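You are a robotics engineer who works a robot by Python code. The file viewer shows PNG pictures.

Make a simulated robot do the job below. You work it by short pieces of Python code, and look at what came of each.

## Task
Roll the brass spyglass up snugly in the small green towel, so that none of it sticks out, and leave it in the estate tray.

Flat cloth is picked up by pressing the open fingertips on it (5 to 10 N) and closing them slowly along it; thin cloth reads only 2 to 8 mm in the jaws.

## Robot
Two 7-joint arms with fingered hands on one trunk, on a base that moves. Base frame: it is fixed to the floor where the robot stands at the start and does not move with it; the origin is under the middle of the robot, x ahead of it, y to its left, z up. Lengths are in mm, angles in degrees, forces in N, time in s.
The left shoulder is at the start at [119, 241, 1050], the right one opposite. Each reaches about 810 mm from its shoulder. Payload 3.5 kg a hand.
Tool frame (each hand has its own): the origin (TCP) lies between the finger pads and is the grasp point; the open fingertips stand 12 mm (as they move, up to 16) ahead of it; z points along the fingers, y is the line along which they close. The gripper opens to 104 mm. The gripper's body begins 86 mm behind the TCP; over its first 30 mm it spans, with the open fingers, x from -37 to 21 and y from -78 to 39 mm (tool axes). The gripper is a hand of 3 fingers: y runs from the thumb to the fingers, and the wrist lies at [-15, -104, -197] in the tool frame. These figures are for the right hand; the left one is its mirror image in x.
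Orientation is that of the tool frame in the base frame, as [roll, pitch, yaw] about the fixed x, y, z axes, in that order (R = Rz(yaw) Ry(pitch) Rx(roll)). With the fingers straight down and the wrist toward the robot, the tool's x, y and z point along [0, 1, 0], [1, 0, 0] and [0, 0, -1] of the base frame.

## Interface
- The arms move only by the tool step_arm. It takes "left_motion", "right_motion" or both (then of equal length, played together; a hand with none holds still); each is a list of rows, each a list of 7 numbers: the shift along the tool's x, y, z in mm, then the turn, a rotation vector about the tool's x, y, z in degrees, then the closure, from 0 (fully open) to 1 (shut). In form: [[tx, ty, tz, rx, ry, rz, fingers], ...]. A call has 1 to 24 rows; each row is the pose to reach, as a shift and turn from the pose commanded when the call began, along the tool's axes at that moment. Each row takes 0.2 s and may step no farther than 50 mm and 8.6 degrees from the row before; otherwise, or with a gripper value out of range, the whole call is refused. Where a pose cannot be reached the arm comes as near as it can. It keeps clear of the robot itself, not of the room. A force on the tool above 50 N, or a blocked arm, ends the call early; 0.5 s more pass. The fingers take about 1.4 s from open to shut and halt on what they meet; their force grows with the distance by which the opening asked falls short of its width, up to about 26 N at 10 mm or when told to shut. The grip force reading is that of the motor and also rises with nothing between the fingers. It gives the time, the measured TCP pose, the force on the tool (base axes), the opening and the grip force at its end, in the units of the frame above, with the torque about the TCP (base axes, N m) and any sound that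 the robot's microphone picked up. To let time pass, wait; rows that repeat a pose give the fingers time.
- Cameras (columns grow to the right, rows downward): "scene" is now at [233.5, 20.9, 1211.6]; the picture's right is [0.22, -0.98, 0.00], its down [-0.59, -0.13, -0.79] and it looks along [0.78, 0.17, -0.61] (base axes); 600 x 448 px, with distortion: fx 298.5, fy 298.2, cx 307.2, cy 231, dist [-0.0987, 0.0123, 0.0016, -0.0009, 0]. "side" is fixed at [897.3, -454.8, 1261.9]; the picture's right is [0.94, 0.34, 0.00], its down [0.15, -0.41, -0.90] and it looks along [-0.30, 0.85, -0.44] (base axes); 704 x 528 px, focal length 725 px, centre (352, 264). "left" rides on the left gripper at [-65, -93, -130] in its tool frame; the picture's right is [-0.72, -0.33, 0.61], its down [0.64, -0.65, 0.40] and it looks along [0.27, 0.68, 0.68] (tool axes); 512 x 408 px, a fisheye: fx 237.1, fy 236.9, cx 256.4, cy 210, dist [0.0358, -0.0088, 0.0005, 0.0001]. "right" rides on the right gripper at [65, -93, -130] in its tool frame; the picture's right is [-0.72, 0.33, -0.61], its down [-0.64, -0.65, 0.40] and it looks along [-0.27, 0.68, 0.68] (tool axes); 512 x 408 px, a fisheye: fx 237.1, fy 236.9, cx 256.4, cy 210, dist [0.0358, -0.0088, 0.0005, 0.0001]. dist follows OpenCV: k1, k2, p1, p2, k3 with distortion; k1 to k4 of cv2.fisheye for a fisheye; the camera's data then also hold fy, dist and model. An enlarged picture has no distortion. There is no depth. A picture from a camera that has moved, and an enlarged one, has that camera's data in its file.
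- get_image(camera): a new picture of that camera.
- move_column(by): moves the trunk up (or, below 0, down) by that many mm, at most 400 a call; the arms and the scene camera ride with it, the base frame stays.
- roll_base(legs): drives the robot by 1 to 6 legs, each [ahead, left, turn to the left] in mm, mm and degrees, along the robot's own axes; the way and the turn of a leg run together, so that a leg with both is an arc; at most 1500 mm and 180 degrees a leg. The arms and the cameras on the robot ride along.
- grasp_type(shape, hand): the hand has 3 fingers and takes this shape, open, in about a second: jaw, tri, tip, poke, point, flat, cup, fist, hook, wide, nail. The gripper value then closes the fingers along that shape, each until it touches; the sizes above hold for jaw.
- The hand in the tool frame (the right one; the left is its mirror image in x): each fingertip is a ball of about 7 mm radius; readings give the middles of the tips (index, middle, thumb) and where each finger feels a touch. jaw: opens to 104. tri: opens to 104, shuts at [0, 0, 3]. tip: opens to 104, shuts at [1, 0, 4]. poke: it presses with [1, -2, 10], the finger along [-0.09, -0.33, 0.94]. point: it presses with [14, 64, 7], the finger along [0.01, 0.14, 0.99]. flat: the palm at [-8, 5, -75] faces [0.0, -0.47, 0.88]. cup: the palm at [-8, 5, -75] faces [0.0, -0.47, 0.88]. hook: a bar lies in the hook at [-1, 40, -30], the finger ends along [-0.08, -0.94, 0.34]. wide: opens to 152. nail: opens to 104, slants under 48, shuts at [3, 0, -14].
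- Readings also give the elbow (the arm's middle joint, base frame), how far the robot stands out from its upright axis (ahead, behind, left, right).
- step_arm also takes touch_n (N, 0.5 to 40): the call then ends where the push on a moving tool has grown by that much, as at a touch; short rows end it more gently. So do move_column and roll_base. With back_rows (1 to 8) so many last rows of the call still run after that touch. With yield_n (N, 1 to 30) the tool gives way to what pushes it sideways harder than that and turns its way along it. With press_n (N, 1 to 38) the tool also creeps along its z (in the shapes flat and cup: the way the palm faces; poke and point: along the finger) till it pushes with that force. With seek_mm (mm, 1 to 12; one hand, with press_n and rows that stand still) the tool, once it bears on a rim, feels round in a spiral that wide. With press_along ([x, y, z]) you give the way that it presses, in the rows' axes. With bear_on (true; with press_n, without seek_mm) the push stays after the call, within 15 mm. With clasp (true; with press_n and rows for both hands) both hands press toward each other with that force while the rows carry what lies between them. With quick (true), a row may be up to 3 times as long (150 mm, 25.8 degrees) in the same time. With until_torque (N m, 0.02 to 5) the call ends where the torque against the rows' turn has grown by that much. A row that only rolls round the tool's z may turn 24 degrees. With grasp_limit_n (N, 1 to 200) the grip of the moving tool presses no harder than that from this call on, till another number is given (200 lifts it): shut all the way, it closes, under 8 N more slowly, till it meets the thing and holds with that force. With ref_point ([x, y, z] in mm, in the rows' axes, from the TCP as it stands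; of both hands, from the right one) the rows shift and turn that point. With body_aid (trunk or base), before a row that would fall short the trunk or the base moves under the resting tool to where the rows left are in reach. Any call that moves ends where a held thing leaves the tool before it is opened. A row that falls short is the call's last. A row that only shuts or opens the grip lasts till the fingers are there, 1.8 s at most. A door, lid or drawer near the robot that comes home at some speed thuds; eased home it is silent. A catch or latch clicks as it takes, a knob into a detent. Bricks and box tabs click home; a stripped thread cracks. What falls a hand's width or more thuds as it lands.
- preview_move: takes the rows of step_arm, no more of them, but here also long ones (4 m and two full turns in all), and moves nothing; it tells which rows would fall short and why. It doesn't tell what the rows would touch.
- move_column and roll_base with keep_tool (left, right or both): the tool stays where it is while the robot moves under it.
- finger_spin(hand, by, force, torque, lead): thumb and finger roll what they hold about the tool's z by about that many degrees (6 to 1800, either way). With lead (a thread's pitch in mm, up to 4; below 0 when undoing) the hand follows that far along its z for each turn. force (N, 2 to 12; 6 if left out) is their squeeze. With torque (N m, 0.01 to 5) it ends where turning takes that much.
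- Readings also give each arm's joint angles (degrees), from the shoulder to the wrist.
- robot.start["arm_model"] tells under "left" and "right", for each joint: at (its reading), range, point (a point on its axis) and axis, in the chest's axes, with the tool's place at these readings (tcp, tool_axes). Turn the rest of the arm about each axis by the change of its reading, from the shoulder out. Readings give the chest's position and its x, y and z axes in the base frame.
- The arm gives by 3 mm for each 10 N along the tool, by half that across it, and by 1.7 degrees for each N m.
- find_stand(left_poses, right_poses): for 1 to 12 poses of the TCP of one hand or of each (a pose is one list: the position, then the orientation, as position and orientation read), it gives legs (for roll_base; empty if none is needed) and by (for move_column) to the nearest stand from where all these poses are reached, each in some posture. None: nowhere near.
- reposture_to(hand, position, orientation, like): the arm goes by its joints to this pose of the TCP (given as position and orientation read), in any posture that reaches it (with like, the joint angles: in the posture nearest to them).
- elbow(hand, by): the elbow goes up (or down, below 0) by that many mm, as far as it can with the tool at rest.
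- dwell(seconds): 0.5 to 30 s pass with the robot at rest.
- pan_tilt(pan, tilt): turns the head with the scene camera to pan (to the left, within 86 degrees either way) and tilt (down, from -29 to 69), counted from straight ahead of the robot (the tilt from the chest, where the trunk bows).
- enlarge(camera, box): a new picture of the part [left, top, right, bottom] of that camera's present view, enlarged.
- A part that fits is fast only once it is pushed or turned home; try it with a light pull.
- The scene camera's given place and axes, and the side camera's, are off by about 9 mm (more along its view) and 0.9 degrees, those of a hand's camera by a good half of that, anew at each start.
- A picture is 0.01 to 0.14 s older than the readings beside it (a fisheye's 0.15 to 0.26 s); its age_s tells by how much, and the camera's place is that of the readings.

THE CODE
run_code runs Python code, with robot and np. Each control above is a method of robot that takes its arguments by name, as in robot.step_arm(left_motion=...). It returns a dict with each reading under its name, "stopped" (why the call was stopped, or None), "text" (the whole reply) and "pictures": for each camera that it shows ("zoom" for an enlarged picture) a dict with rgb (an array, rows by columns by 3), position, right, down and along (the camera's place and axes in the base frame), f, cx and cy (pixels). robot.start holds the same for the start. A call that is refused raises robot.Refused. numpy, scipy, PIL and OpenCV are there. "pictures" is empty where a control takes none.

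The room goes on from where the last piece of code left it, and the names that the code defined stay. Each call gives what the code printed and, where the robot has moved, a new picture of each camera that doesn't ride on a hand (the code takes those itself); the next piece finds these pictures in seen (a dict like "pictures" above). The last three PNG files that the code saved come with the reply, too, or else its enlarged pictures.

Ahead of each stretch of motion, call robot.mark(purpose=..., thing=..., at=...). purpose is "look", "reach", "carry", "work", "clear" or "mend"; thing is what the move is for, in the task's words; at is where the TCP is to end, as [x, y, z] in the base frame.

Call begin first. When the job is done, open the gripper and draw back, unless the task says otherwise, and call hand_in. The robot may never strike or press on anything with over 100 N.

Request:
begin()

```text
The code runs in /workdir/runs/start0.
t: 0.0
left_position: [403.9, 397.1, 1047.4]
left_orientation: [-179.9, 0.0, 90.0]
left_force: [-0.4, 0.2, -0.3]
left_torque: [-0.03, 0.03, -0.03]
left_opening: 103.5
left_grip_force: 0.0
left_shape: jaw
left_fingertips: [[-6.0, 58.1, 3.0], [10.4, 59.3, 4.2], [-0.6, -59.2, 2.3]]
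left_joint angles: [27.1, 86.8, 37.8, 125.6, 94.5, -101.2, 34.3]
left_elbow: [141.5, 541.3, 1056.9]
right_position: [566.8, -31.8, 1024.7]
right_orientation: [-179.9, 0.1, 90.0]
right_force: [0.2, 0.0, -0.2]
right_torque: [0.03, 0.0, -0.03]
right_opening: 103.8
right_grip_force: 0.1
right_shape: jaw
right_fingertips: [[5.8, 57.6, 3.5], [-10.9, 59.0, 4.5], [0.7, -58.4, 2.1]]
right_joint angles: [117.0, 16.5, -70.5, 96.5, -114.2, 103.2, -107.2]
right_elbow: [409.8, -299.5, 1116.6]
trunk travel left (down, up): [-150.0, 604.0]
robot x, y, heading: [1.8, -2.3, 0.1]
stands out: [642.0, 240.0, 608.0, 365.0]
chest position: [100.9, -0.6, 1056.2]
chest axes: [[0.9606, 0.0, -0.2779], [0.0, 1.0, 0.0], [0.2779, 0.0, 0.9606]]
head pan, tilt: [12.5, 37.4]
at 0 s; pictures: scene, side
```

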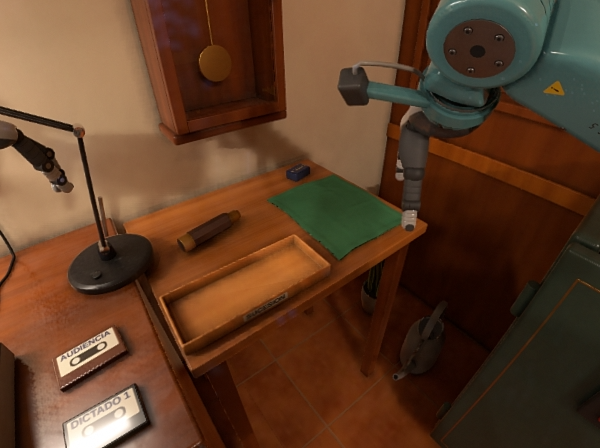

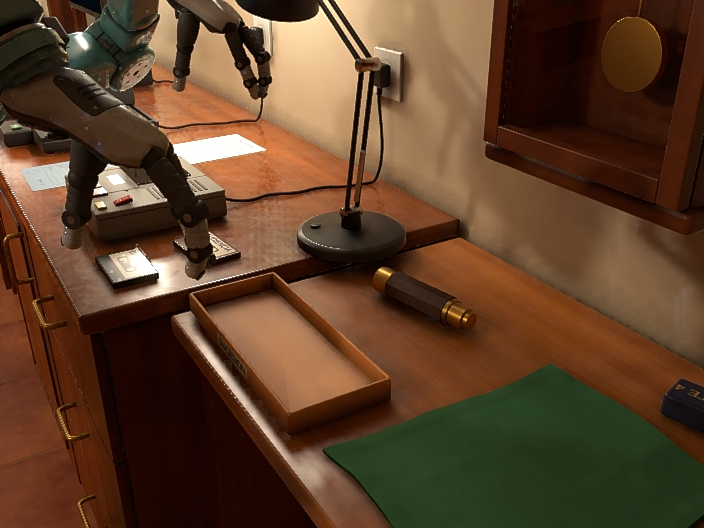

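```python
import numpy as np, cv2, json
from PIL import Image
print(robot.start.keys())
for k,v in robot.start['pictures'].items():
    print(k,{a:(b if a!='rgb' else b.shape) for a,b in v.items()})
print(robot.start['arm_model'])
z1=robot.enlarge(camera='scene',box=[140,150,440,390])
print({a:(b if a!='rgb' else b.shape) for a,b in z1['pictures']['zoom'].items()})
z2=robot.enlarge(camera='side',box=[160,220,704,528])
print({a:(b if a!='rgb' else b.shape) for a,b in z2['pictures']['zoom'].items()})
```

```text
dict_keys(['stopped', 'text', 't', 'left_position', 'left_orientation', 'left_force', 'left_torque', 'left_opening', 'left_grip_force', 'left_shape', 'left_fingertips', 'left_joint angles', 'left_elbow', 'right_position', 'right_orientation', 'right_force', 'right_torque', 'right_opening', 'right_grip_force', 'right_shape', 'right_fingertips', 'right_joint angles', 'right_elbow', 'trunk travel left (down, up)', 'robot x, y, heading', 'stands out', 'chest position', 'chest axes', 'head pan, tilt', 'pictures', 'arm_model'])
scene {'position': array([ 233.5,   20.9, 1211.6]), 'right': array([ 0.2162, -0.9763,  0.    ]), 'down': array([-0.5925, -0.1312, -0.7948]), 'along': array([ 0.776 ,  0.1718, -0.6069]), 'f': 298.5, 'cx': 307.2, 'cy': 231.0, 'fy': 298.2, 'dist': array([-0.0987,  0.0123,  0.0016, -0.0009,  0.    ]), 'model': 'radial', 'age_s': 0.04, 'rgb': (448, 600, 3)}
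right {'position': array([ 473.2,   32.8, 1153.3]), 'right': array([ 0.3265, -0.7192,  0.6133]), 'down': array([-0.6527, -0.6409, -0.4041]), 'along': array([ 0.6837, -0.2684, -0.6787]), 'f': 237.1, 'cx': 256.4, 'cy': 210.0, 'fy': 236.9, 'dist': array([ 0.0358, -0.0088,  0.0005,  0.0001]), 'model': 'fisheye', 'age_s': 0.231, 'rgb': (408, 512, 3)}
left {'position': array([ 312.3,  332.5, 1177.3]), 'right': array([-0.3271, -0.7189, -0.6133]), 'down': array([-0.652 ,  0.6415, -0.4041]), 'along': array([ 0.684 ,  0.2678, -0.6786]), 'f': 237.1, 'cx': 256.4, 'cy': 210.0, 'fy': 236.9, 'dist': array([ 0.0358, -0.0088,  0.0005,  0.0001]), 'model': 'fisheye', 'age_s': 0.22, 'rgb': (408, 512, 3)}
side {'position': array([ 897.3, -454.8, 1261.9]), 'right': array([0.942 , 0.3357, 0.    ]), 'down': array([ 0.1477, -0.4144, -0.898 ]), 'along': array([-0.3015,  0.8459, -0.44  ]), 'f': 725.3, 'cx': 352.0, 'cy': 264.0, 'age_s': 0.101, 'rgb': (528, 704, 3)}
{'left': {'at': [27.07, 86.79, 37.81, 125.58, 94.55, -101.18, 34.29], 'range': [[-66.0, 170.0], [-23.0, 147.0], [-147.0, 147.0], [2.0, 144.0], [-164.0, 164.0], [-115.0, 115.0], [-172.0, 172.0]], 'point': [[20.0, 173.5, 0.0], [20.0, 240.5, 0.0], [22.3, 330.9, -4.5], [39.9, 542.6, 11.0], [77.1, 517.3, 93.0], [139.7, 412.6, 237.8], [183.7, 412.5, 204.8]], 'axis': [[0.0, -1.0, 0.0], [0.8904, 0.0, 0.4551], [-0.0255, -0.9984, 0.0498], [0.9049, -0.0442, -0.4234], [-0.3308, 0.553, -0.7647], [-0.3388, -0.8259, -0.4507], [-0.8, 0.0008, 0.6]], 'slides': [False, False, False, False, False, False, False], 'tcp': [294.8, 397.3, 77.3], 'tool_axes': [[0.0009, 1.0, 0.0], [0.9606, -0.0009, 0.2778], [0.2778, -0.0003, -0.9606]]}, 'right': {'at': [117.02, 16.51, -70.48, 96.53, -114.16, 103.23, -107.15], 'range': [[-66.0, 170.0], [-23.0, 147.0], [-147.0, 147.0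], [2.0, 144.0], [-164.0, 164.0], [-115.0, 115.0], [-172.0, 172.0]], 'point': [[20.0, -173.5, 0.0], [20.0, -240.5, 0.0], [97.3, -266.2, 39.4], [280.1, -300.3, 143.4], [303.8, -222.5, 189.9], [301.7, -46.5, 259.4], [345.7, -46.5, 226.4]], 'axis': [[0.0, -1.0, 0.0], [0.4543, 0.0, -0.8909], [0.8541, -0.2841, 0.4356], [-0.5128, -0.3204, 0.7965], [-0.0109, 0.9301, 0.3671], [-0.5734, 0.2949, -0.7644], [0.8, 0.0002, -0.6]], 'slides': [False, False, False, False, False, False, False], 'tcp': [456.8, -31.3, 98.9], 'tool_axes': [[-0.0001, 1.0, 0.0001], [0.9606, 0.0001, 0.2778], [0.2778, 0.0001, -0.9606]]}}
{'position': array([ 233.5,   20.9, 1211.6]), 'right': array([ 0.2162, -0.9763,  0.    ]), 'down': array([-0.5925, -0.1312, -0.7948]), 'along': array([ 0.776 ,  0.1718, -0.6069]), 'f': 526.8, 'cx': 333.1, 'cy': 149.2, 'age_s': 0.04, 'rgb': (447, 600, 3)}
{'position': array([ 897.3, -454.8, 1261.9]), 'right': array([0.942 , 0.3357, 0.    ]), 'down': array([ 0.1477, -0.4144, -0.898 ]), 'along': array([-0.3015,  0.8459, -0.44  ]), 'f': 938.7, 'cx': 248.5, 'cy': 186.4, 'age_s': 0.101, 'rgb': (528, 704, 3)}
at 0 s; pictures: 002_zoom.png, 003_zoom.png
```

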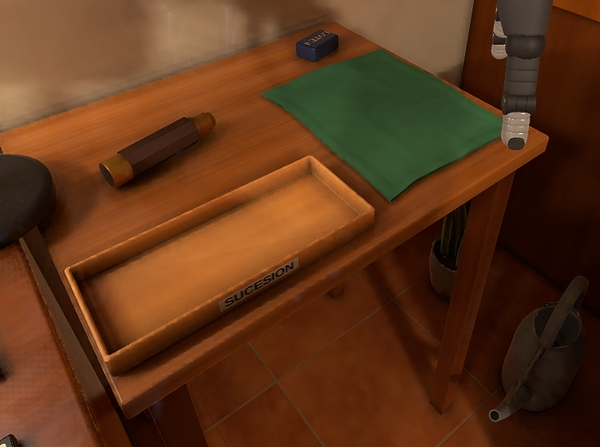

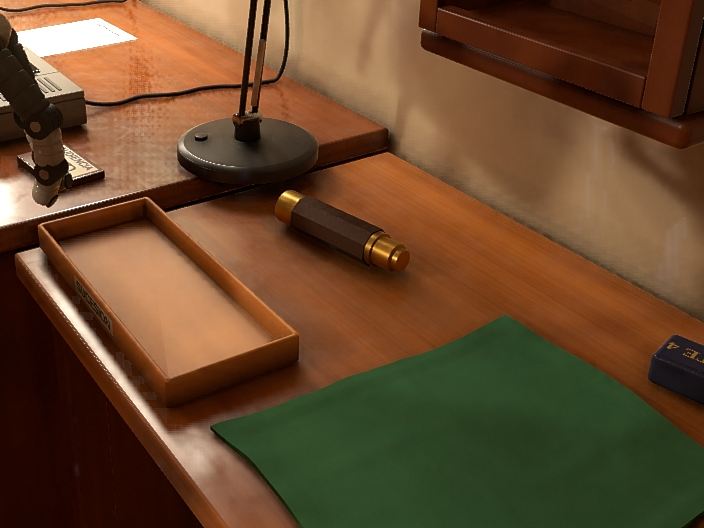

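```python
from scipy.spatial.transform import Rotation as Rot
def ray(p,u,v):
    fx=p['f']; fy=p.get('fy',fx)
    K=np.array([[fx,0,p['cx']],[0,fy,p['cy']],[0,0,1.]])
    pt=np.array([[[u,v]]],float)
    if p.get('model')=='fisheye':
        n=cv2.fisheye.undistortPoints(pt,K,np.array(p['dist'],float))[0,0]
    elif p.get('model')=='radial':
        n=cv2.undistortPointsIter(pt,K,np.array(p['dist'],float),None,None,(3,100,1e-9))[0,0]
    else:
        n=np.array([(u-p['cx'])/fx,(v-p['cy'])/fy])
    d=n[0]*np.array(p['right'])+n[1]*np.array(p['down'])+np.array(p['along'])
    return np.array(p['position'],float),d/np.linalg.norm(d)
def onz(p,u,v,z):
    o,d=ray(p,u,v); return o+d*(z-o[2])/d[2]
def tri(*obs):
    A=np.zeros((3,3));b=np.zeros(3);rs=[]
    for p,u,v in obs:
        o,d=ray(p,u,v);M=np.eye(3)-np.outer(d,d);A+=M;b+=M@o;rs.append((o,M))
    x=np.linalg.solve(A,b)
    return x.round(1),[round(float(np.linalg.norm(M@(x-o))),1) for o,M in rs]
def proj(p,X):
    X=np.atleast_2d(np.array(X,float))-p['position']
    c=np.stack([X@p['right'],X@p['down'],X@p['along']],1)
    fx=p['f']; fy=p.get('fy',fx)
    K=np.array([[fx,0,p['cx']],[0,fy,p['cy']],[0,0,1.]])
    if p.get('model')=='fisheye':
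        r=np.hypot(c[:,0],c[:,1]);th=np.arctan2(r,c[:,2]);k=p['dist']
        td=th*(1+k[0]*th**2+k[1]*th**4+k[2]*th**6+k[3]*th**8)
        return np.stack([fx*td*c[:,0]/r+p['cx'],fy*td*c[:,1]/r+p['cy']],1)
    d=np.array(p['dist'],float) if p.get('model')=='radial' else np.zeros(5)
    return cv2.projectPoints(c,np.zeros(3),np.zeros(3),K,d)[0][:,0]
def save(p,name,scale=1,gamma=1.0):
    im=p['rgb'] if isinstance(p,dict) else p
    if gamma!=1: im=(255*(im/255.)**gamma).astype(np.uint8)
    if scale!=1: im=cv2.resize(im,None,fx=scale,fy=scale,interpolation=cv2.INTER_CUBIC)
    Image.fromarray(im).save(name)
S0=robot.start['pictures']
Z1=z1['pictures']['zoom'];Z2=z2['pictures']['zoom']
for n,a,b in [('towel far-left',(263,94),(505,316)),('towel near-left',(391,200),(211,427)),('tray R far top',(310,156),(298,335)),('tray R near top',(374,208),(165,380)),('tray L far',(66,270),(146,198)),('tray L near',(108,361),(38,225)),('tray R near bottom',(374,226),(166,406)),('table near-left',(121,405),(16,254)),('spy small end',(211,120),(401,260))]:
    print(n,tri((Z1,*a),(Z2,*b)))
save(S0['right'],'r.png',2,0.8);save(S0['left'],'l.png',2,0.8)
```

```text
towel far-left (array([877.5, 272.2, 795.5]), [0.6, 0.6])
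towel near-left (array([687. ,  52.5, 794. ]), [0.2, 0.2])
tray R far top (array([721.8, 158. , 814.7]), [0.2, 0.2])
tray R near top (array([644.9,  66.4, 816.9]), [0.9, 0.9])
tray L far (array([499.4, 340. , 816. ]), [0.0, 0.0])
tray L near (array([423.6, 249.8, 816. ]), [0.1, 0.1])
tray R near bottom (array([644.2,  65.7, 791.5]), [0.1, 0.1])
table near-left (array([404.6, 234.6, 787.6]), [0.4, 0.4])
spy small end (array([776.1, 311.2, 810.3]), [1.1, 1.1])
at 0 s; pictures: r.png, l.png
```

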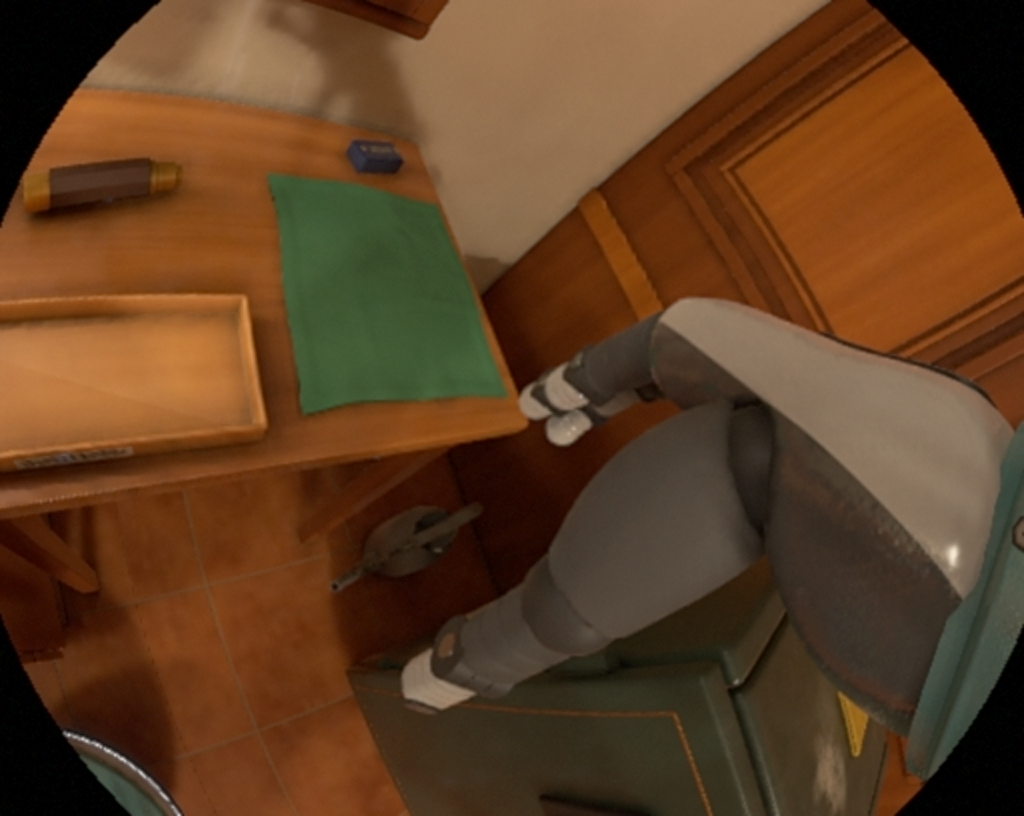

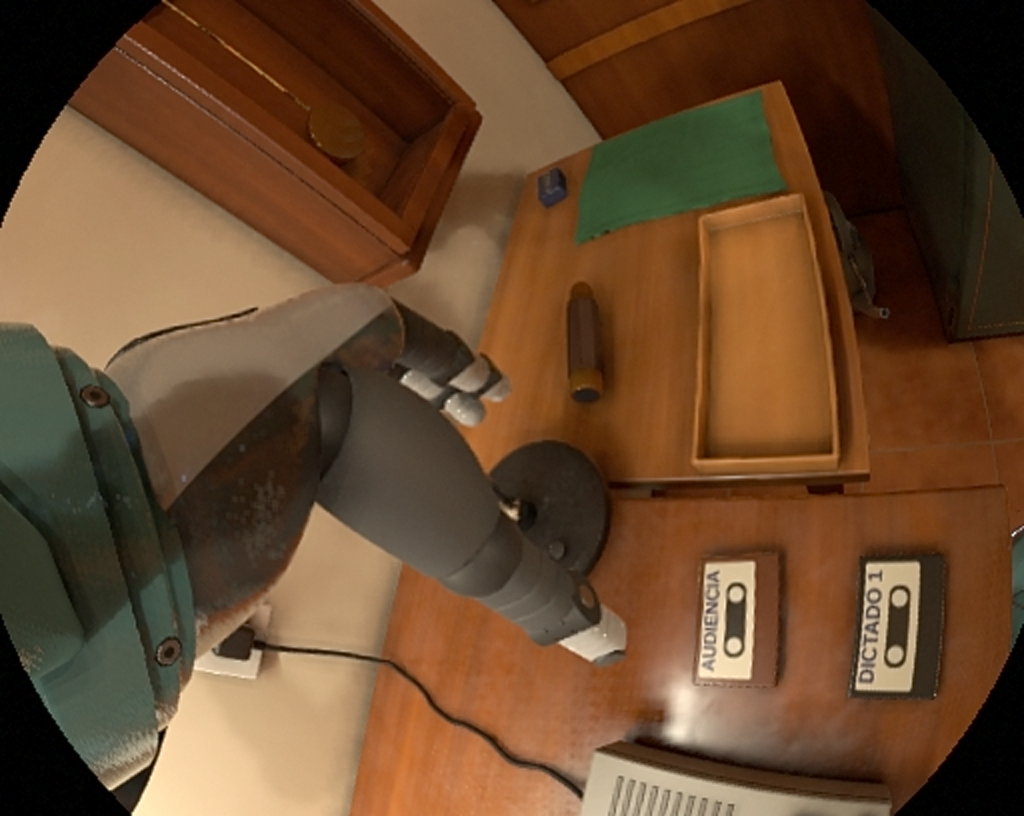

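```python
R0=S0['right'];L0=S0['left'];SC=S0['scene'];SD=S0['side']
def h(u,v): return ((u+.5)/2-.5,(v+.5)/2-.5)
print('towel R cam')
for n,a in [('FL',(269,174)),('FR',(438,205)),('NR',(506,396)),('NL',(303,414)),('tab NR',(528,424)),('tab FR',(415,143)),('box',(375,170))]:
    print(n,onz(R0,*h(*a),792).round())
print('towel L cam')
for n,a in [('FL',(577,244)),('FR',(594,146)),('NR',(761,91)),('NL',(788,190)),('tab NR',(781,81)),('tab FR',(529,175)),('tab NL',(869,473))]:
    print(n,onz(L0,*h(*a),792).round())
print('Z1')
for n,a in [('FL',(263,94)),('FR',(381,49)),('NL',(391,200)),('tab NR',(548,137)),('tab FR',(330,22)),('tab NL',(121,405))]:
    print(n,onz(Z1,*a,792).round())
print(tri((Z1,381,49),(R0,*h(438,205)),(L0,*h(594,146))))
print(tri((Z1,263,94),(Z2,505,316),(R0,*h(269,174)),(L0,*h(577,244))))
print(tri((Z1,391,200),(Z2,211,427),(R0,*h(303,414)),(L0,*h(788,190))))
print(tri((R0,*h(506,396)),(L0,*h(761,91))))
a=robot.enlarge(camera='scene',box=[165,195,255,265])['pictures']['zoom']
b=robot.enlarge(camera='side',box=[360,245,490,345])['pictures']['zoom']
c=robot.enlarge(camera='scene',box=[260,150,440,280])['pictures']['zoom']
```

```text
towel R cam
FL [872. 291. 792.]
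FR [1057.  136.  792.]
NR [859. -89. 792.]
NL [676.  63. 792.]
tab NR [ 849. -128.  792.]
tab FR [1151.  245.  792.]
box [1018.  230.  792.]
towel L cam
FL [879. 279. 792.]
FR [1069.  124.  792.]
NR [869. -95. 792.]
NL [683.  59. 792.]
tab NR [ 857. -130.  792.]
tab FR [1160.  235.  792.]
tab NL [401. 242. 792.]
Z1
FL [882. 274. 792.]
FR [1070.  120.  792.]
NL [689.  53. 792.]
tab NR [ 859. -138.  792.]
tab FR [1161.  232.  792.]
tab NL [403. 233. 792.]
(array([1050.4,  127.3,  800. ]), [9.3, 8.1, 2.3])
(array([875.5, 280.1, 793.5]), [8.3, 2.8, 11.1, 1.1])
(array([683.6,  57.9, 790.5]), [7.3, 1.8, 8.2, 1.0])
(array([853.7, -85.6, 799.9]), [2.3, 2.3])
at 0 s; pictures: 004_zoom.png, 005_zoom.png, 006_zoom.png
```

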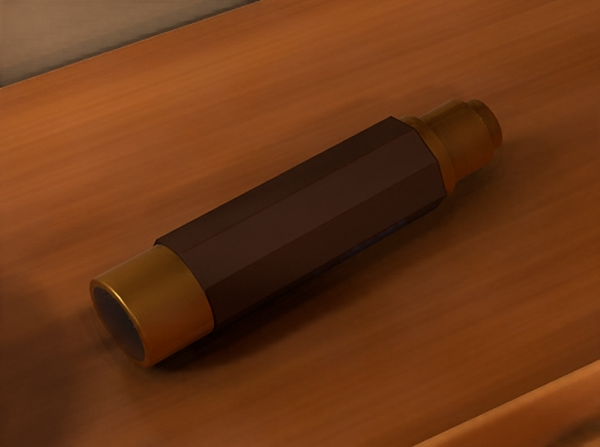

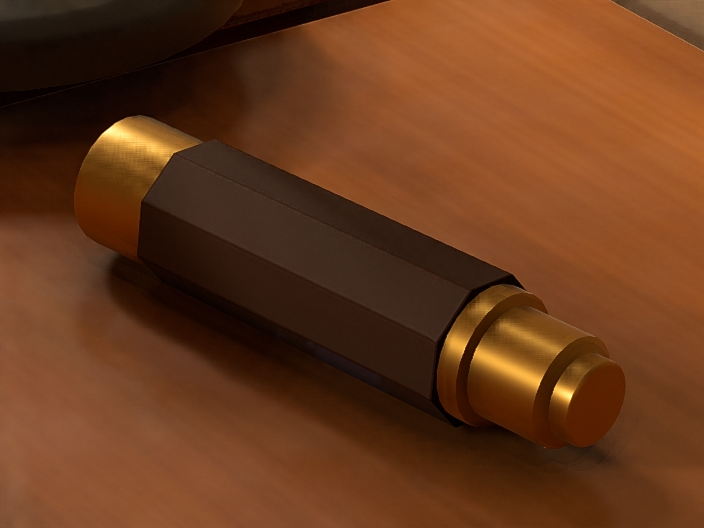

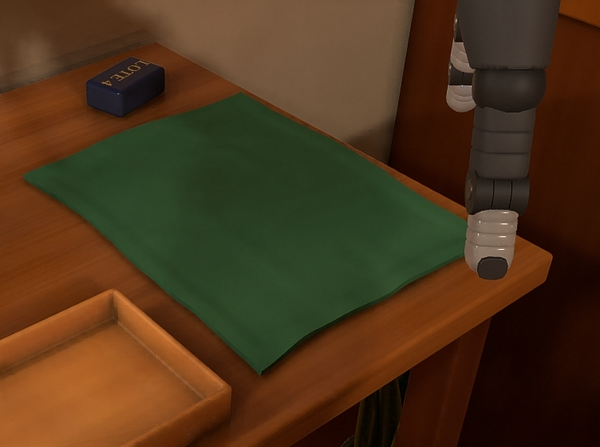

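```python
print('big end (scene) centre',onz(a,117,322,811).round(1))
print('small end (side) centre',onz(b,597,402,811).round(1))
print('oct corner',tri((a,392,117),(b,518,276)), tri((a,154,243),(b,214,140)))
print('oct corner2',tri((a,414,129),(b,473,291)),tri((a,180,255),(b,175,153)))
print('oct corner3',tri((a,437,162),(b,437,343)),tri((a,205,291),(b,143,202)))
print('oct corner4',tri((a,446,195),(b,435,397)),tri((a,215,328),(b,138,257)))
print('L', onz(L0,*h(586,396),811).round(),onz(L0,*h(581,284),811).round())
print('R', onz(R0,*h(24,194),811).round(),onz(R0,*h(181,175),811).round())
# clock
print('clock bottom front right',tri((SC,286,114),(SD,690,235)))
print('clock bottom front left',tri((SC,177,144),(SD,486,155)))
print('lamp base',tri((SC,108,251),(SD,351,223)))
print('lamp joint',tri((SC,79,131),(SD,368,65)))
print('bob',tri((SC,215,63),(SD,632,55)))
print('wall', onz(SC,311,160,791),onz(SC,125,221,791),onz(SD,461,238,791))
for n,p in [('safe',(435,437)),('door',(395,290)),('can',(420,365)),('leg',(366,375))]: print(n,onz(SC,*p,0).round())
for n,p in [('safe',(348,672)),('safe2',(405,810))]: print(n,onz(R0,*h(*p),0).round())
for n,p in [('safe',(950,340)),('safe2',(1020,335))]: print(n,onz(L0,*h(*p),0).round())
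for n,p in [('desk',(1002,486)),('desk2',(610,500))]: print(n,onz(L0,*h(*p),820).round())
print(tri((SD,80,318),(L0,*h(1002,486))))
```

```text
big end (scene) centre [639.1 383.8 811. ]
small end (side) centre [778.3 312.  811. ]
oct corner (array([753.2, 336. , 826.2]), [0.8, 0.8]) (array([665.2, 381.9, 825.7]), [0.7, 0.7])
oct corner2 (array([745.4, 323.2, 827.7]), [0.5, 0.5]) (array([659.1, 368.1, 827.6]), [0.7, 0.7])
oct corner3 (array([739.7, 313.2, 818.1]), [0.4, 0.4]) (array([653.9, 358.5, 817.7]), [0.6, 0.6])
oct corner4 (array([740. , 312.4, 803.6]), [0.9, 0.9]) (array([653.1, 358.2, 802.1]), [0.5, 0.5])
L [637. 393. 811.] [781. 316. 811.]
R [625. 401. 811.] [766. 326. 811.]
clock bottom front right (array([987.8, 242.7, 989.1]), [3.6, 3.6])
clock bottom front left (array([762. , 421.2, 985.6]), [0.9, 0.9])
lamp base (array([559.3, 491.4, 840.1]), [2.0, 2.0])
lamp joint (array([ 589.9,  469.3, 1074.4]), [2.5, 2.5])
bob (array([ 912.3,  383.6, 1122.9]), [0.2, 0.2])
wall [1163.69491062  213.53361358  791.        ] [713.26977724 598.49035519 791.        ] [706.50967113 597.37450292 791.        ]
safe [ 678. -358.    0.]
door [1375. -209.    0.]
can [ 960. -316.    0.]
leg [871. -89.   0.]
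safe [ 630. -333.    0.]
safe2 [ 376. -627.    0.]
safe [ 674. -358.    0.]
safe2 [ 537. -512.    0.]
desk [318. 181. 820.]
desk2 [518. 426. 820.]
(array([316. , 171.7, 801.7]), [2.9, 2.9])
at 0 s; pictures: none, as the robot has not moved
```

```python
robot.mark(purpose='look',thing='floor and safe beside the table',at=[567,-32,1025])
r=robot.pan_tilt(pan=-42,tilt=45)
print(r['text'])
P1=robot.get_image(camera='scene')['pictures']['scene']
save(P1,'s.png',2,0.65)
```

```text
t: 1.6
left_position: [403.9, 397.1, 1047.3]
left_orientation: [-179.9, 0.0, 90.0]
left_force: [-0.7, -0.1, -0.2]
left_torque: [0.0, -0.02, 0.01]
left_opening: 103.5
left_grip_force: 0.1
left_shape: jaw
left_fingertips: [[-6.0, 58.1, 3.0], [10.4, 59.3, 4.2], [-0.6, -59.2, 2.3]]
left_joint angles: [27.1, 86.8, 37.8, 125.6, 94.5, -101.2, 34.3]
left_elbow: [141.5, 541.3, 1056.9]
right_position: [566.8, -31.8, 1024.7]
right_orientation: [-179.9, 0.1, 90.0]
right_force: [0.5, 0.5, 0.1]
right_torque: [0.02, 0.05, 0.02]
right_opening: 103.8
right_grip_force: 0.1
right_shape: jaw
right_fingertips: [[5.8, 57.6, 3.5], [-10.9, 59.0, 4.5], [0.7, -58.4, 2.1]]
right_joint angles: [117.0, 16.5, -70.5, 96.5, -114.2, 103.2, -107.2]
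right_elbow: [409.8, -299.5, 1116.6]
trunk travel left (down, up): [-150.0, 604.0]
robot x, y, heading: [1.8, -2.3, 0.1]
stands out: [642.0, 240.0, 608.0, 365.0]
chest position: [101.0, -0.6, 1056.2]
chest axes: [[0.9606, 0.0, -0.2779], [0.0, 1.0, 0.0], [0.2779, 0.0, 0.9606]]
head pan, tilt: [-41.9, 44.9]
at 2 s; pictures: scene, side, s.png
```

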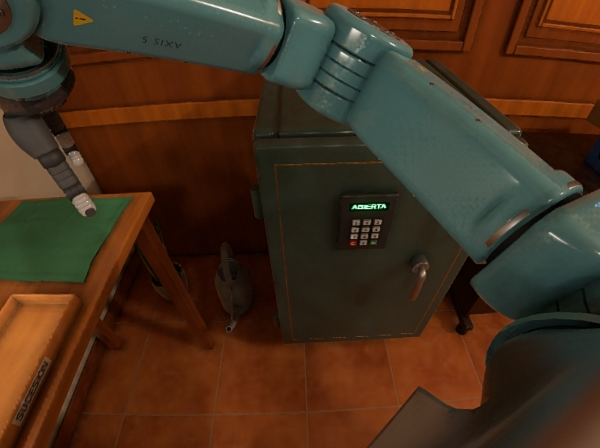

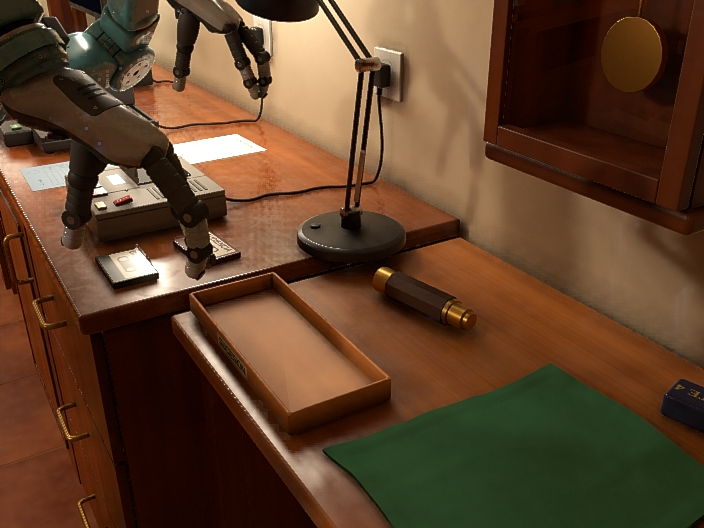

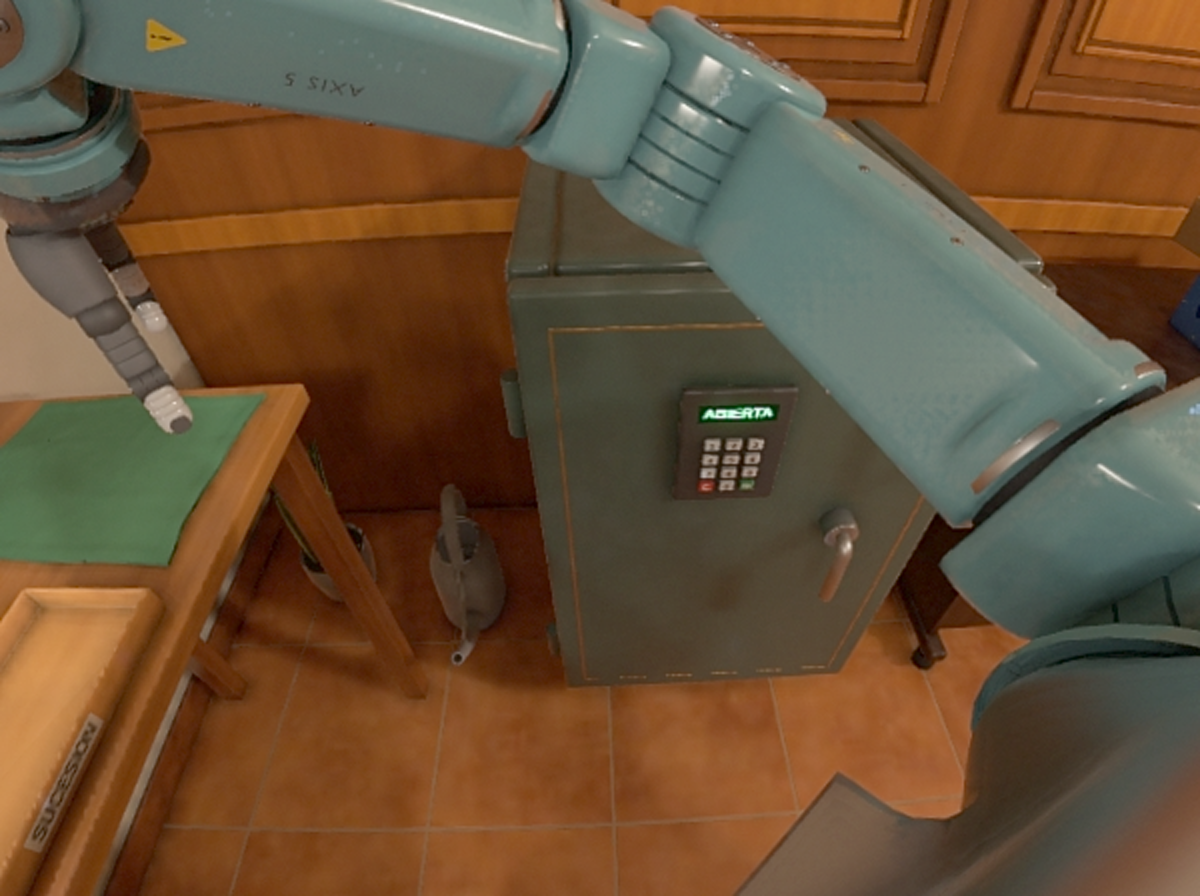

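```python
TH=np.radians(51.0)
RT=Rot.from_euler('z',TH).as_matrix()   # table axes (U ahead, V left) -> base
def T2B(p): return RT@np.array(p,float)
def B2T(p): return RT.T@np.array(p,float)
print({k:v for k,v in P1.items() if k!='rgb'})
for n,p in [('safe BL',(568,686)),('safe BR',(836,671)),('leg',(420,695)),('leg2',(235,697)),('can',(460,660)),('wall',(440,510)),('cart',(925,660))]:
    print(n,B2T(onz(P1,*h(*p),0)).round())
for z in (800,900,950,1000):
    print(z,B2T(onz(P1,*h(510,281),z)).round(),B2T(onz(P1,*h(1055,285),z)).round())
def onV(p,u,v,V):
    o,d=ray(p,u,v);o=B2T(o);d=B2T(d);return o+d*(V-o[1])/d[1]
for V in (-745,-720,-700,-680):
    print(V,onV(P1,*h(510,281),V).round(),onV(P1,*h(568,686),V).round(),onV(P1,*h(838,525),V).round(),onV(P1,*h(826,596),V).round())
print('safe corner',B2T(tri((P1,*h(568,686)),(SC,435,437),(L0,*h(950,340)),(R0,*h(348,672)))[0]))
for n,p in [('NR',(265,394)),('NL',(168,567)),('tab',(303,385))]:
    print(n,B2T(onz(P1,*h(*p),792)).round())
for z in (200,300,400): print('base corner?',z,onz(P1,*h(838,772),z).round())
```

```text
{'position': array([ 206.2,  -60.4, 1199.2]), 'right': array([-0.6677, -0.7444,  0.    ]), 'down': array([-0.5258,  0.4717, -0.7079]), 'along': array([ 0.5269, -0.4727, -0.7063]), 'f': 298.5, 'cx': 307.2, 'cy': 231.0, 'fy': 298.2, 'dist': array([-0.0987,  0.0123,  0.0016, -0.0009,  0.    ]), 'model': 'radial', 'age_s': 0.042}
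safe BL [ 153. -743.    0.]
safe BR [-420. -742.    0.]
leg [ 462. -735.    0.]
leg2 [ 863. -736.    0.]
can [ 387. -812.    0.]
wall [  495. -1244.     0.]
cart [-629. -750.    0.]
800 [ 190. -962.  800.] [-615. -942.  800.]
900 [ 163. -771.  900.] [-440. -756.  900.]
950 [ 150. -675.  950.] [-353. -663.  950.]
1000 [ 136. -579. 1000.] [-265. -569. 1000.]
-745 [ 159. -745.  913.] [ 153. -745.   -3.] [-284. -745.  502.] [-318. -745.  302.]
-720 [ 156. -720.  927.] [ 150. -720.   52.] [-267. -720.  534.] [-300. -720.  343.]
-700 [ 153. -700.  937.] [ 148. -700.   96.] [-254. -700.  559.] [-285. -700.  375.]
-680 [ 150. -680.  947.] [ 145. -680.  140.] [-240. -680.  585.] [-270. -680.  408.]
safe corner [ 154.36258831 -694.02210435   90.2       ]
NR [ 454. -737.  792.]
NL [ 454. -498.  792.]
tab [ 413. -750.  792.]
base corner? 200 [ 190. -527.  200.]
base corner? 300 [ 192. -480.  300.]
base corner? 400 [ 193. -433.  400.]
at 2 s; pictures: none, as the robot has not moved
```

```python
from scipy.optimize import least_squares
AM=robot.start['arm_model']
def fk(side,q):
    m=AM[side];R=np.eye(3);t=np.zeros(3);pts=[]
    for i in range(7):
        p=np.array(m['point'][i]);ax=np.array(m['axis'][i]);ax=ax/np.linalg.norm(ax)
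        pts.append(R@p+t)
        Ri=Rot.from_rotvec(ax*np.radians(q[i]-m['at'][i])).as_matrix()
        t=R@(p-Ri@p)+t;R=R@Ri
    return R@np.array(m['tcp'])+t,R@np.array(m['tool_axes']).T,pts
CP=np.array(robot.start['chest position'])-np.array([1.8,-2.3,0]);CA=np.array(robot.start['chest axes']).T
for s in ('left','right'):
    p,R,pts=fk(s,AM[s]['at']);print(CA@p+CP,(CA@R).round(2),CA@pts[3]+CP)
def Rz(a): return Rot.from_euler('z',a,degrees=True).as_matrix()
RD=np.array([[0,1,0],[1,0,0],[0,0,-1.]]).T
def ori(yaw=0,pitch=0,roll=0):
    # tool orientation in TABLE axes: yaw left of U, pitch>0 = fingers swing forward, roll about U
    return Rz(yaw)@Rot.from_euler('x',roll,degrees=True).as_matrix()@Rot.from_euler('y',-pitch,degrees=True).as_matrix()@RD
def ik(side,stand,p,R,q0,dz=0):
    Rs=Rz(stand[2]);o=np.array([stand[0],stand[1],dz])
    Rc=Rs@CA;pc=o+Rs@CP
    pt=Rc.T@(np.array(p)-pc);Rt=Rc.T@R
    rg=np.array(AM[side]['range']);mid=rg.mean(1);hw=(rg[:,1]-rg[:,0])/2
    def f(q):
        a,B,_=fk(side,q)
        return np.r_[a-pt,200*Rot.from_matrix(B@Rt.T).as_rotvec(),1.0*((q-mid)/hw)**3,0.002*(q-q0)]
    s=least_squares(f,np.clip(q0,rg[:,0]+1,rg[:,1]-1),bounds=(rg[:,0],rg[:,1]),max_nfev=60)
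    a,B,pts=fk(side,s.x)
    return s.x,np.linalg.norm(s.fun[:6]),Rc@pts[3]+pc
LP=[('spy',(715,-331,812),ori(11)),('put',(570,-615,814),ori(0)),('pinch',(495,-535,800),ori(-20)),('over',(600,-535,830),ori(-20)),('tray',(518,-317,820),ori(0))]
RP=[('spy',(715,-331,812),ori(11)),('put',(570,-615,814),ori(0)),('pinch',(495,-695,800),ori(20)),('over',(600,-695,830),ori(20)),('flat0',(500,-615,775),ori(0,28)),('flat1',(780,-615,775),ori(0,28)),('pick',(750,-615,815),ori(0)),('tray',(518,-317,820),ori(0))]
for stand in [(100,-420,0),(100,-420,-15),(100,-420,-30),(40,-420,-15)]:
    print(stand)
    for side,PP in (('left',LP),('right',RP)):
        q=np.array(AM[side]['at'])
        for n,p,R in PP:
            q,e,el=ik(side,stand,p,R,q);print('  ',side,n,q.round(),round(e,1),el.round())
```

```text
[ 403.76655  399.      1048.52946] [[ 0.  1. -0.]
 [ 1. -0. -0.]
 [-0. -0. -1.]] [ 140.48484  544.3     1055.67839]
[ 565.38639  -29.6     1024.25862] [[-0.  1. -0.]
 [ 1.  0.  0.]
 [ 0. -0. -1.]] [ 408.01492 -298.6     1116.11025]
(100, -420, 0)
   left spy [-66. 147.  73. 107.  53. -68.  95.] 36.5 [ 485.  -37. 1079.]
   left put [-66. 147.  74. 128.  44. -48. 110.] 210.5 [ 485.  -37. 1079.]
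   left pinch [-66. 147.  71. 137.  40. -51. 100.] 134.3 [ 485.  -36. 1078.]
   left over [-66. 147.  75. 124.  46. -47.  89.] 127.3 [ 485.  -37. 1080.]
   left tray [-66. 147.  74. 144.  50. -92. 114.] 1.7 [ 485.  -37. 1079.]
   right spy [ 108.   -1. -101.   75. -121.   67. -104.] 0.0 [ 519. -624. 1057.]
   right put [ 102.   59.  -96.  140. -135.   82.  -94.] 0.0 [ 400. -901. 1035.]
   right pinch [   7.  102.  -11.  144. -126.   40. -129.] 17.7 [ 256. -954. 1105.]
   right over [ -21.  118.   22.  129. -117.   34. -125.] 0.0 [ 330. -920. 1155.]
   right flat0 [ -66.  147.   43.  144. -164.   98.  -51.] 75.2 [ 482. -807. 1066.]
   right flat1 [ -62.  147.   47.  101. -164.   54.  -64.] 17.6 [ 481. -806. 1086.]
   right pick [ -54.  144.   54.   96. -115.   48. -105.] 0.0 [ 467. -816. 1123.]
   right tray [ -66.  147.   75.  136. -132.   62.  -68.] 138.0 [ 485. -800. 1080.]
(100, -420, -15)
   left spy [ 90.  50. -79. 116.  43. -94.  89.] 0.0 [535. -67. 997.]
   left put [ 113.   -4. -103.   97.   62.  -92.  118.] 0.0 [ 551. -342. 1079.]
   left pinch [ 113.    8. -107.  129.   53.  -91.  120.] 0.0 [ 572. -279. 1081.]
   left over [111.  20. -99. 117.  53. -84.  96.] 0.0 [ 579. -218. 1069.]
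   left tray [ 119.   46. -109.  144.   63.  -94.  114.] 50.3 [ 546.  -83. 1091.]
   right spy [  99.  -23.  -90.   53. -128.   63. -122.] 12.8 [ 445. -610. 1018.]
   right put [ 108.   34. -101.  125. -131.   75.  -96.] 0.0 [ 372. -890. 1056.]
   right pinch [  93.   64.  -89.  138. -128.   60. -133.] 0.0 [ 237. -970. 1016.]
   right over [ 106.   49.  -94.  115. -114.   55. -142.] 0.0 [ 308. -941. 1047.]
   right flat0 [ 125.   -1. -147.  144. -164.   99.  -27.] 20.1 [ 441. -735. 1125.]
   right flat1 [ 121.    1. -145.   83. -164.   42.  -46.] 4.9 [ 443. -747. 1104.]
   right pick [ 115.   12. -113.   74. -108.   49. -120.] 0.0 [ 431. -794. 1088.]
   right tray [  99.  -23.  -93.   94. -133.   98.  -80.] 0.1 [ 445. -610. 1018.]
(100, -420, -30)
   left spy [ 52.  72. -39. 130.  41. -98.  86.] 0.0 [537. -68. 974.]
   left put [ 118.   14. -110.  115.   65.  -94.  132.] 0.0 [ 603. -374. 1103.]
   left pinch [ 117.   23. -113.  144.   53.  -97.  134.] 0.0 [ 617. -333. 1092.]
   left over [ 112.   42. -101.  133.   52.  -90.  104.] 0.0 [ 624. -234. 1069.]
   left tray [ 100.   75.  -87.  144.   69. -100.   98.] 95.2 [ 558.  -78. 1040.]
   right spy [  93.  -23.  -90.   65. -137.   50. -121.] 88.2 [ 380. -691.  989.]
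   right put [ 110.   12. -101.  108. -126.   66. -103.] 0.0 [ 326. -867. 1065.]
   right pinch [ 104.   38.  -99.  123. -122.   53. -135.] 0.0 [ 222. -955. 1039.]
   right over [ 110.   23.  -99.   97. -106.   49. -149.] 0.0 [ 285. -911. 1065.]
   right flat0 [ 137.  -23. -147.  133. -164.   81.  -16.] 11.7 [ 361. -694. 1170.]
   right flat1 [  95.   -8. -106.   57. -163.   35.  -94.] 0.0 [ 368. -768.  987.]
   right pick [ 104.  -17.  -96.   39. -107.   52. -147.] 0.0 [ 383. -725. 1035.]
   right tray [  88.  -23.  -90.   97. -144.   85.  -95.] 54.3 [ 374. -687.  966.]
(40, -420, -15)
   left spy [ 90.  45. -76. 101.  43. -88.  79.] 0.0 [484. -87. 992.]
   left put [ 109.   -1. -100.   88.   57.  -90.  106.] 0.0 [ 499. -326. 1059.]
   left pinch [ 109.   16. -103.  122.   49.  -87.  106.] 0.0 [ 519. -238. 1057.]
   left over [106.  22. -94. 106.  52. -80.  83.] 0.0 [ 520. -206. 1047.]
   left tray [ 109.   58. -101.  144.   50.  -93.  103.] 13.2 [ 458.  -34. 1053.]
   right spy [  99.  -23.  -90.   44. -126.   53. -129.] 40.6 [ 385. -610. 1015.]
   right put [ 108.   29. -100.  110. -128.   69. -104.] 0.0 [ 329. -870. 1056.]
   right pinch [ 100.   55.  -94.  125. -123.   56. -136.] 0.0 [ 220. -955. 1027.]
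   right over [ 108.   41.  -97.   99. -108.   51. -149.] 0.0 [ 286. -914. 1054.]
   right flat0 [ 130.    1. -147.  135. -164.   85.  -31.] 19.0 [ 372. -747. 1149.]
   right flat1 [  98.    8. -108.   62. -164.   37.  -88.] 0.0 [ 376. -774.  998.]
   right pick [ 105.    2.  -97.   46. -107.   52. -142.] 0.0 [ 390. -740. 1040.]
   right tray [ 101.  -23.  -93.   82. -131.   89.  -89.] 0.1 [ 386. -611. 1027.]
at 2 s; pictures: none, as the robot has not moved
```

```python
def ik_all(side,stand,p,R,dz=0,n=10,seed=0):
    rng=np.random.default_rng(seed);rg=np.array(AM[side]['range']);out=[]
    for k in range(n):
        q0=np.r_[rng.uniform(0,120),rng.uniform(0,80),rng.uniform(-100,30),rng.uniform(60,130),rng.uniform(-150,150),rng.uniform(-100,100),rng.uniform(-150,150)]
        q,e,el=ik(side,stand,p,R,q0,dz)
        if e<1: out.append((min((q-rg[:,0]).min(),(rg[:,1]-q).min()),q,el))
    out.sort(key=lambda x:-x[0]);return out
import time
t0=time.time()
for stand,dz in [((0,-420,0),0),((0,-420,-12),0),((20,-420,-12),100)]:
    print(stand,dz)
    for side,PP in (('left',LP),('right',RP)):
        for n,p,R in PP:
            o=ik_all(side,stand,p,R,dz,n=6)
            seenS=set()
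            for m,q,el in o:
                if np.sign(q[5]) in seenS: continue
                seenS.add(np.sign(q[5]));print('  ',side,n,round(m),q.round(),el.round())
            if not o: print('  ',side,n,'none')
    print(time.time()-t0)
```

```text
(0, -420, 0) 0
   left spy 37 [ 99.  14. -86.  66.  49. -74.  68.] [ 416. -134. 1016.]
   left spy 37 [ 105.   14.  -97.   66. -123.   69. -108.] [ 418. -135. 1042.]
   left put none
   left pinch 23 [102.  -0. -96.  99.  48. -80.  84.] [ 419. -207. 1024.]
   left pinch 22 [ 109.   -1. -103.   99. -127.   74.  -90.] [ 419. -213. 1059.]
   left over 20 [102.  -3. -89.  75.  53. -71.  63.] [ 418. -220. 1029.]
   left over 20 [ 109.   -3.  -98.   75. -119.   65. -113.] [ 418. -222. 1061.]
   left tray 20 [  90.   35.  -80.  124. -137.   95.  -97.] [372. -27. 983.]
   left tray 0 [  41.   -7.  -22.  124.  -12. -115.   15.] [ 267. -227.  791.]
   right spy 5 [ 103.  -18.  -95.   25. -112.   55. -139.] [ 395. -537. 1031.]
   right spy 5 [100. -18. -82.  25.  56. -58.  39.] [ 394. -537. 1022.]
   right put 27 [  94.   51.  -83.  117. -132.   77. -110.] [ 328. -874. 1010.]
   right put 27 [ 96.  51. -85. 117.  48. -76.  71.] [ 328. -874. 1015.]
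   right pinch 15 [  54.   72.  -43.  129. -123.   64. -146.] [ 203. -940.  976.]
   right pinch 15 [ 34.  56. -14. 129.  53. -80.  22.] [ 198. -904.  891.]
   right over 39 [ 89.  61. -72. 105.  68. -61.  26.] [ 282. -910. 1009.]
   right over 15 [  78.   59.  -58.  105. -115.   66. -157.] [ 282. -905.  982.]
   right flat0 3 [  9.  22. -19. 141. -12. -68.  31.] [ 108. -763.  766.]
   right flat1 48 [ 67.  25. -51.  73.   6. -45.  51.] [ 350. -765.  888.]
   right pick 48 [ 95.  25. -76.  61.  55. -63.  39.] [ 399. -763. 1004.]
   right pick 31 [  96.   25.  -78.   61. -124.   62. -141.] [ 399. -763. 1008.]
   right tray 18 [ 114.   -5. -104.   93. -120.   82.  -76.] [ 414. -604. 1086.]
   right tray 9 [  82.   -6.  -73.   93.   27. -106.   79.] [ 394. -600.  939.]
18.736347675323486
(0, -420, -12) 0
   left spy 40 [104.  37. -94.  86.  52. -75.  79.] [ 452. -107. 1038.]
   left spy 39 [ 108.   36. -101.   86. -125.   72.  -98.] [ 452. -109. 1054.]
   left put 18 [ 91.  -5. -79.  75.  35. -96.  85.] [ 437. -323.  981.]
   left put 17 [ 111.   -6. -104.   75. -119.   81.  -81.] [ 444. -327. 1067.]
   left pinch 31 [ 111.   14. -106.  113. -129.   78.  -81.] [ 468. -223. 1071.]
   left pinch 24 [ 129.    6. -123.  113.   59.  -61.  112.] [ 446. -259. 1156.]
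   left over 40 [104.  17. -92.  93.  53. -75.  73.] [ 469. -208. 1039.]
   left over 36 [ 104.   17.  -91.   93. -128.   76. -107.] [ 469. -208. 1037.]
   left tray 7 [-43. 135.  48. 137.  52. -71. 112.] [ 409.  -55. 1149.]
   left tray 7 [  97.   55.  -88.  137. -135.   93.  -87.] [ 404.  -22. 1020.]
   right spy none
   right put 40 [ 98.  30. -88. 104.  50. -73.  66.] [ 306. -860. 1015.]
   right put 22 [  79.   26.  -63.  104. -142.   86. -128.] [ 295. -838.  933.]
   right pinch 26 [ 51.  35. -30. 118.  46. -88.  14.] [ 196. -872.  858.]
   right pinch 24 [  79.   53.  -68.  118. -123.   66. -148.] [ 200. -937.  967.]
   right over 53 [ 94.  39. -77.  91.  68. -61.  21.] [ 272. -895. 1004.]
   right over 12 [  91.   39.  -72.   91. -114.   63. -160.] [ 272. -893.  992.]
   right flat0 13 [ 25.  19. -36. 131. -12. -69.  33.] [ 114. -771.  766.]
   right flat1 29 [ 85.   6. -78.  49.  14. -33.  63.] [ 343. -743.  946.]
   right flat1 4 [  95.    6. -103.   49. -160.   30.  -97.] [ 354. -745.  986.]
   right pick 13 [100. -10. -74.  15.  63. -53.  16.] [ 368. -663. 1028.]
   right pick 9 [ 102.   -9.  -89.   16. -102.   51. -163.] [ 368. -664. 1030.]
   right tray 3 [101. -20. -92.  76.  48. -86.  86.] [ 359. -607. 1024.]
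   right tray 2 [ 109.  -21.  -99.   76. -123.   80.  -89.] [ 360. -604. 1059.]
38.396881103515625
(20, -420, -12) 100
   left spy 29 [ 49.   8. -17.  86.  -5. -86.  36.] [ 377. -212.  915.]
   left spy 28 [  97.   35. -103.   86. -136.   66.  -90.] [ 470. -113. 1103.]
   left put 16 [ 74.  -7. -76.  73.  18. -92.  83.] [ 422. -324. 1000.]
   left put 15 [  98.   -8. -107.   73. -131.   78.  -76.] [ 456. -334. 1099.]
   left pinch 20 [ 38.   1. -50. 109.  -8. -95.  42.] [ 309. -250.  877.]
   left pinch 16 [  91.   14. -105.  109. -148.   81.  -81.] [ 477. -225. 1067.]
   left over 40 [ 86.  17. -88.  93.  35. -75.  74.] [ 472. -208. 1050.]
   left over 28 [  99.   15. -104.   93. -136.   66.  -95.] [ 486. -218. 1107.]
   left tray 10 [  18.   12.  -17.  134.   -7. -100.   30.] [ 234. -161.  855.]
   left tray 6 [  66.   53.  -77.  134. -158.   92.  -91.] [ 389.  -23. 1022.]
   right spy none
   right put 41 [ 79.  30. -82. 103.  33. -71.  65.] [ 300. -855. 1029.]
   right put 15 [  75.   30.  -78.  103. -149.   73. -118.] [ 294. -851. 1014.]
   right pinch 28 [ 33.  30. -24. 116.  35. -78.   4.] [ 156. -838.  903.]
   right pinch 27 [  69.   54.  -75.  116. -137.   53. -144.] [ 199. -934. 1035.]
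   right over 52 [ 79.  40. -74.  92.  56. -54.  22.] [ 270. -893. 1043.]
   right over 17 [  83.   41.  -81.   92. -122.   50. -155.] [ 275. -897. 1060.]
   right flat0 25 [ 12.  19. -36. 119. -23. -48.  39.] [  70. -760.  859.]
   right flat0 11 [  41.   38.  -72.  119.  153.   63. -103.] [ 164. -865.  925.]
   right flat1 23 [ 72.   0. -68.  36.  -9. -23.  69.] [ 342. -708.  991.]
   right flat1 0 [  62.  -11.  -19.   36.  164.   19. -156.] [ 325. -663.  965.]
   right pick 19 [  93.   -4.  -96.   26. -108.   42. -152.] [ 380. -689. 1080.]
   right pick 19 [ 90.  -4. -81.  26.  58. -45.  26.] [ 378. -689. 1070.]
   right tray 4 [ 77. -19. -89.  75.  24. -87.  81.] [ 347. -604. 1016.]
   right tray 2 [  92.  -21. -104.   75. -138.   79.  -85.] [ 370. -602. 1080.]
57.853935956954956
at 2 s; pictures: none, as the robot has not moved
```

```python
for z in (100,200,300,400,500):
    print(z,[ (lambda p:(p[:2].round(),round(np.hypot(*p[:2]))))(onz(R0,*h(*q),z)) for q in [(66,733),(110,750),(150,780),(180,812)]], [(lambda p:(p[:2].round(),round(np.hypot(*p[:2]))))(onz(L0,*h(*q),z)) for q in [(1013,540),(1008,600)]])
e1=robot.enlarge(camera='right',box=[10,330,130,408])['pictures']['zoom']
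e2=robot.enlarge(camera='side',box=[150,0,450,200])['pictures']['zoom']
# lamp upper arm: plane from the scene view, cut by side rays
o1,d1=ray(SC,79,131);o2,d2=ray(SC,0,110);n=np.cross(d1,d2)
for q in [(368,65),(330,0),(283,15)]:
    o,d=ray(SD,*q);print(B2T(o+d*((o1-o)@n)/(d@n)).round())
```

```text
100 [(array([170., 122.]), 210), (array([198.,  36.]), 201), (array([192., -57.]), 200), (array([ 165., -136.]), 214)] [(array([233., -64.]), 241), (array([151.,  21.]), 152)]
200 [(array([199., 114.]), 229), (array([224.,  35.]), 227), (array([219., -49.]), 224), (array([ 194., -120.]), 228)] [(array([240., -28.]), 242), (array([166.,  50.]), 173)]
300 [(array([228., 105.]), 251), (array([250.,  35.]), 253), (array([245., -40.]), 249), (array([ 223., -104.]), 246)] [(array([247.,   9.]), 248), (array([181.,  79.]), 197)]
400 [(array([257.,  97.]), 274), (array([277.,  35.]), 279), (array([272., -31.]), 274), (array([253., -88.]), 267)] [(array([255.,  46.]), 259), (array([196., 107.]), 223)]
500 [(array([285.,  88.]), 299), (array([303.,  35.]), 305), (array([299., -23.]), 300), (array([282., -72.]), 291)] [(array([262.,  83.]), 275), (array([211., 136.]), 251)]
[ 741. -156. 1075.]
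[ 750.  -41. 1146.]
[ 649.  -93. 1138.]
at 2 s; pictures: 010_zoom.png, 011_zoom.png
```

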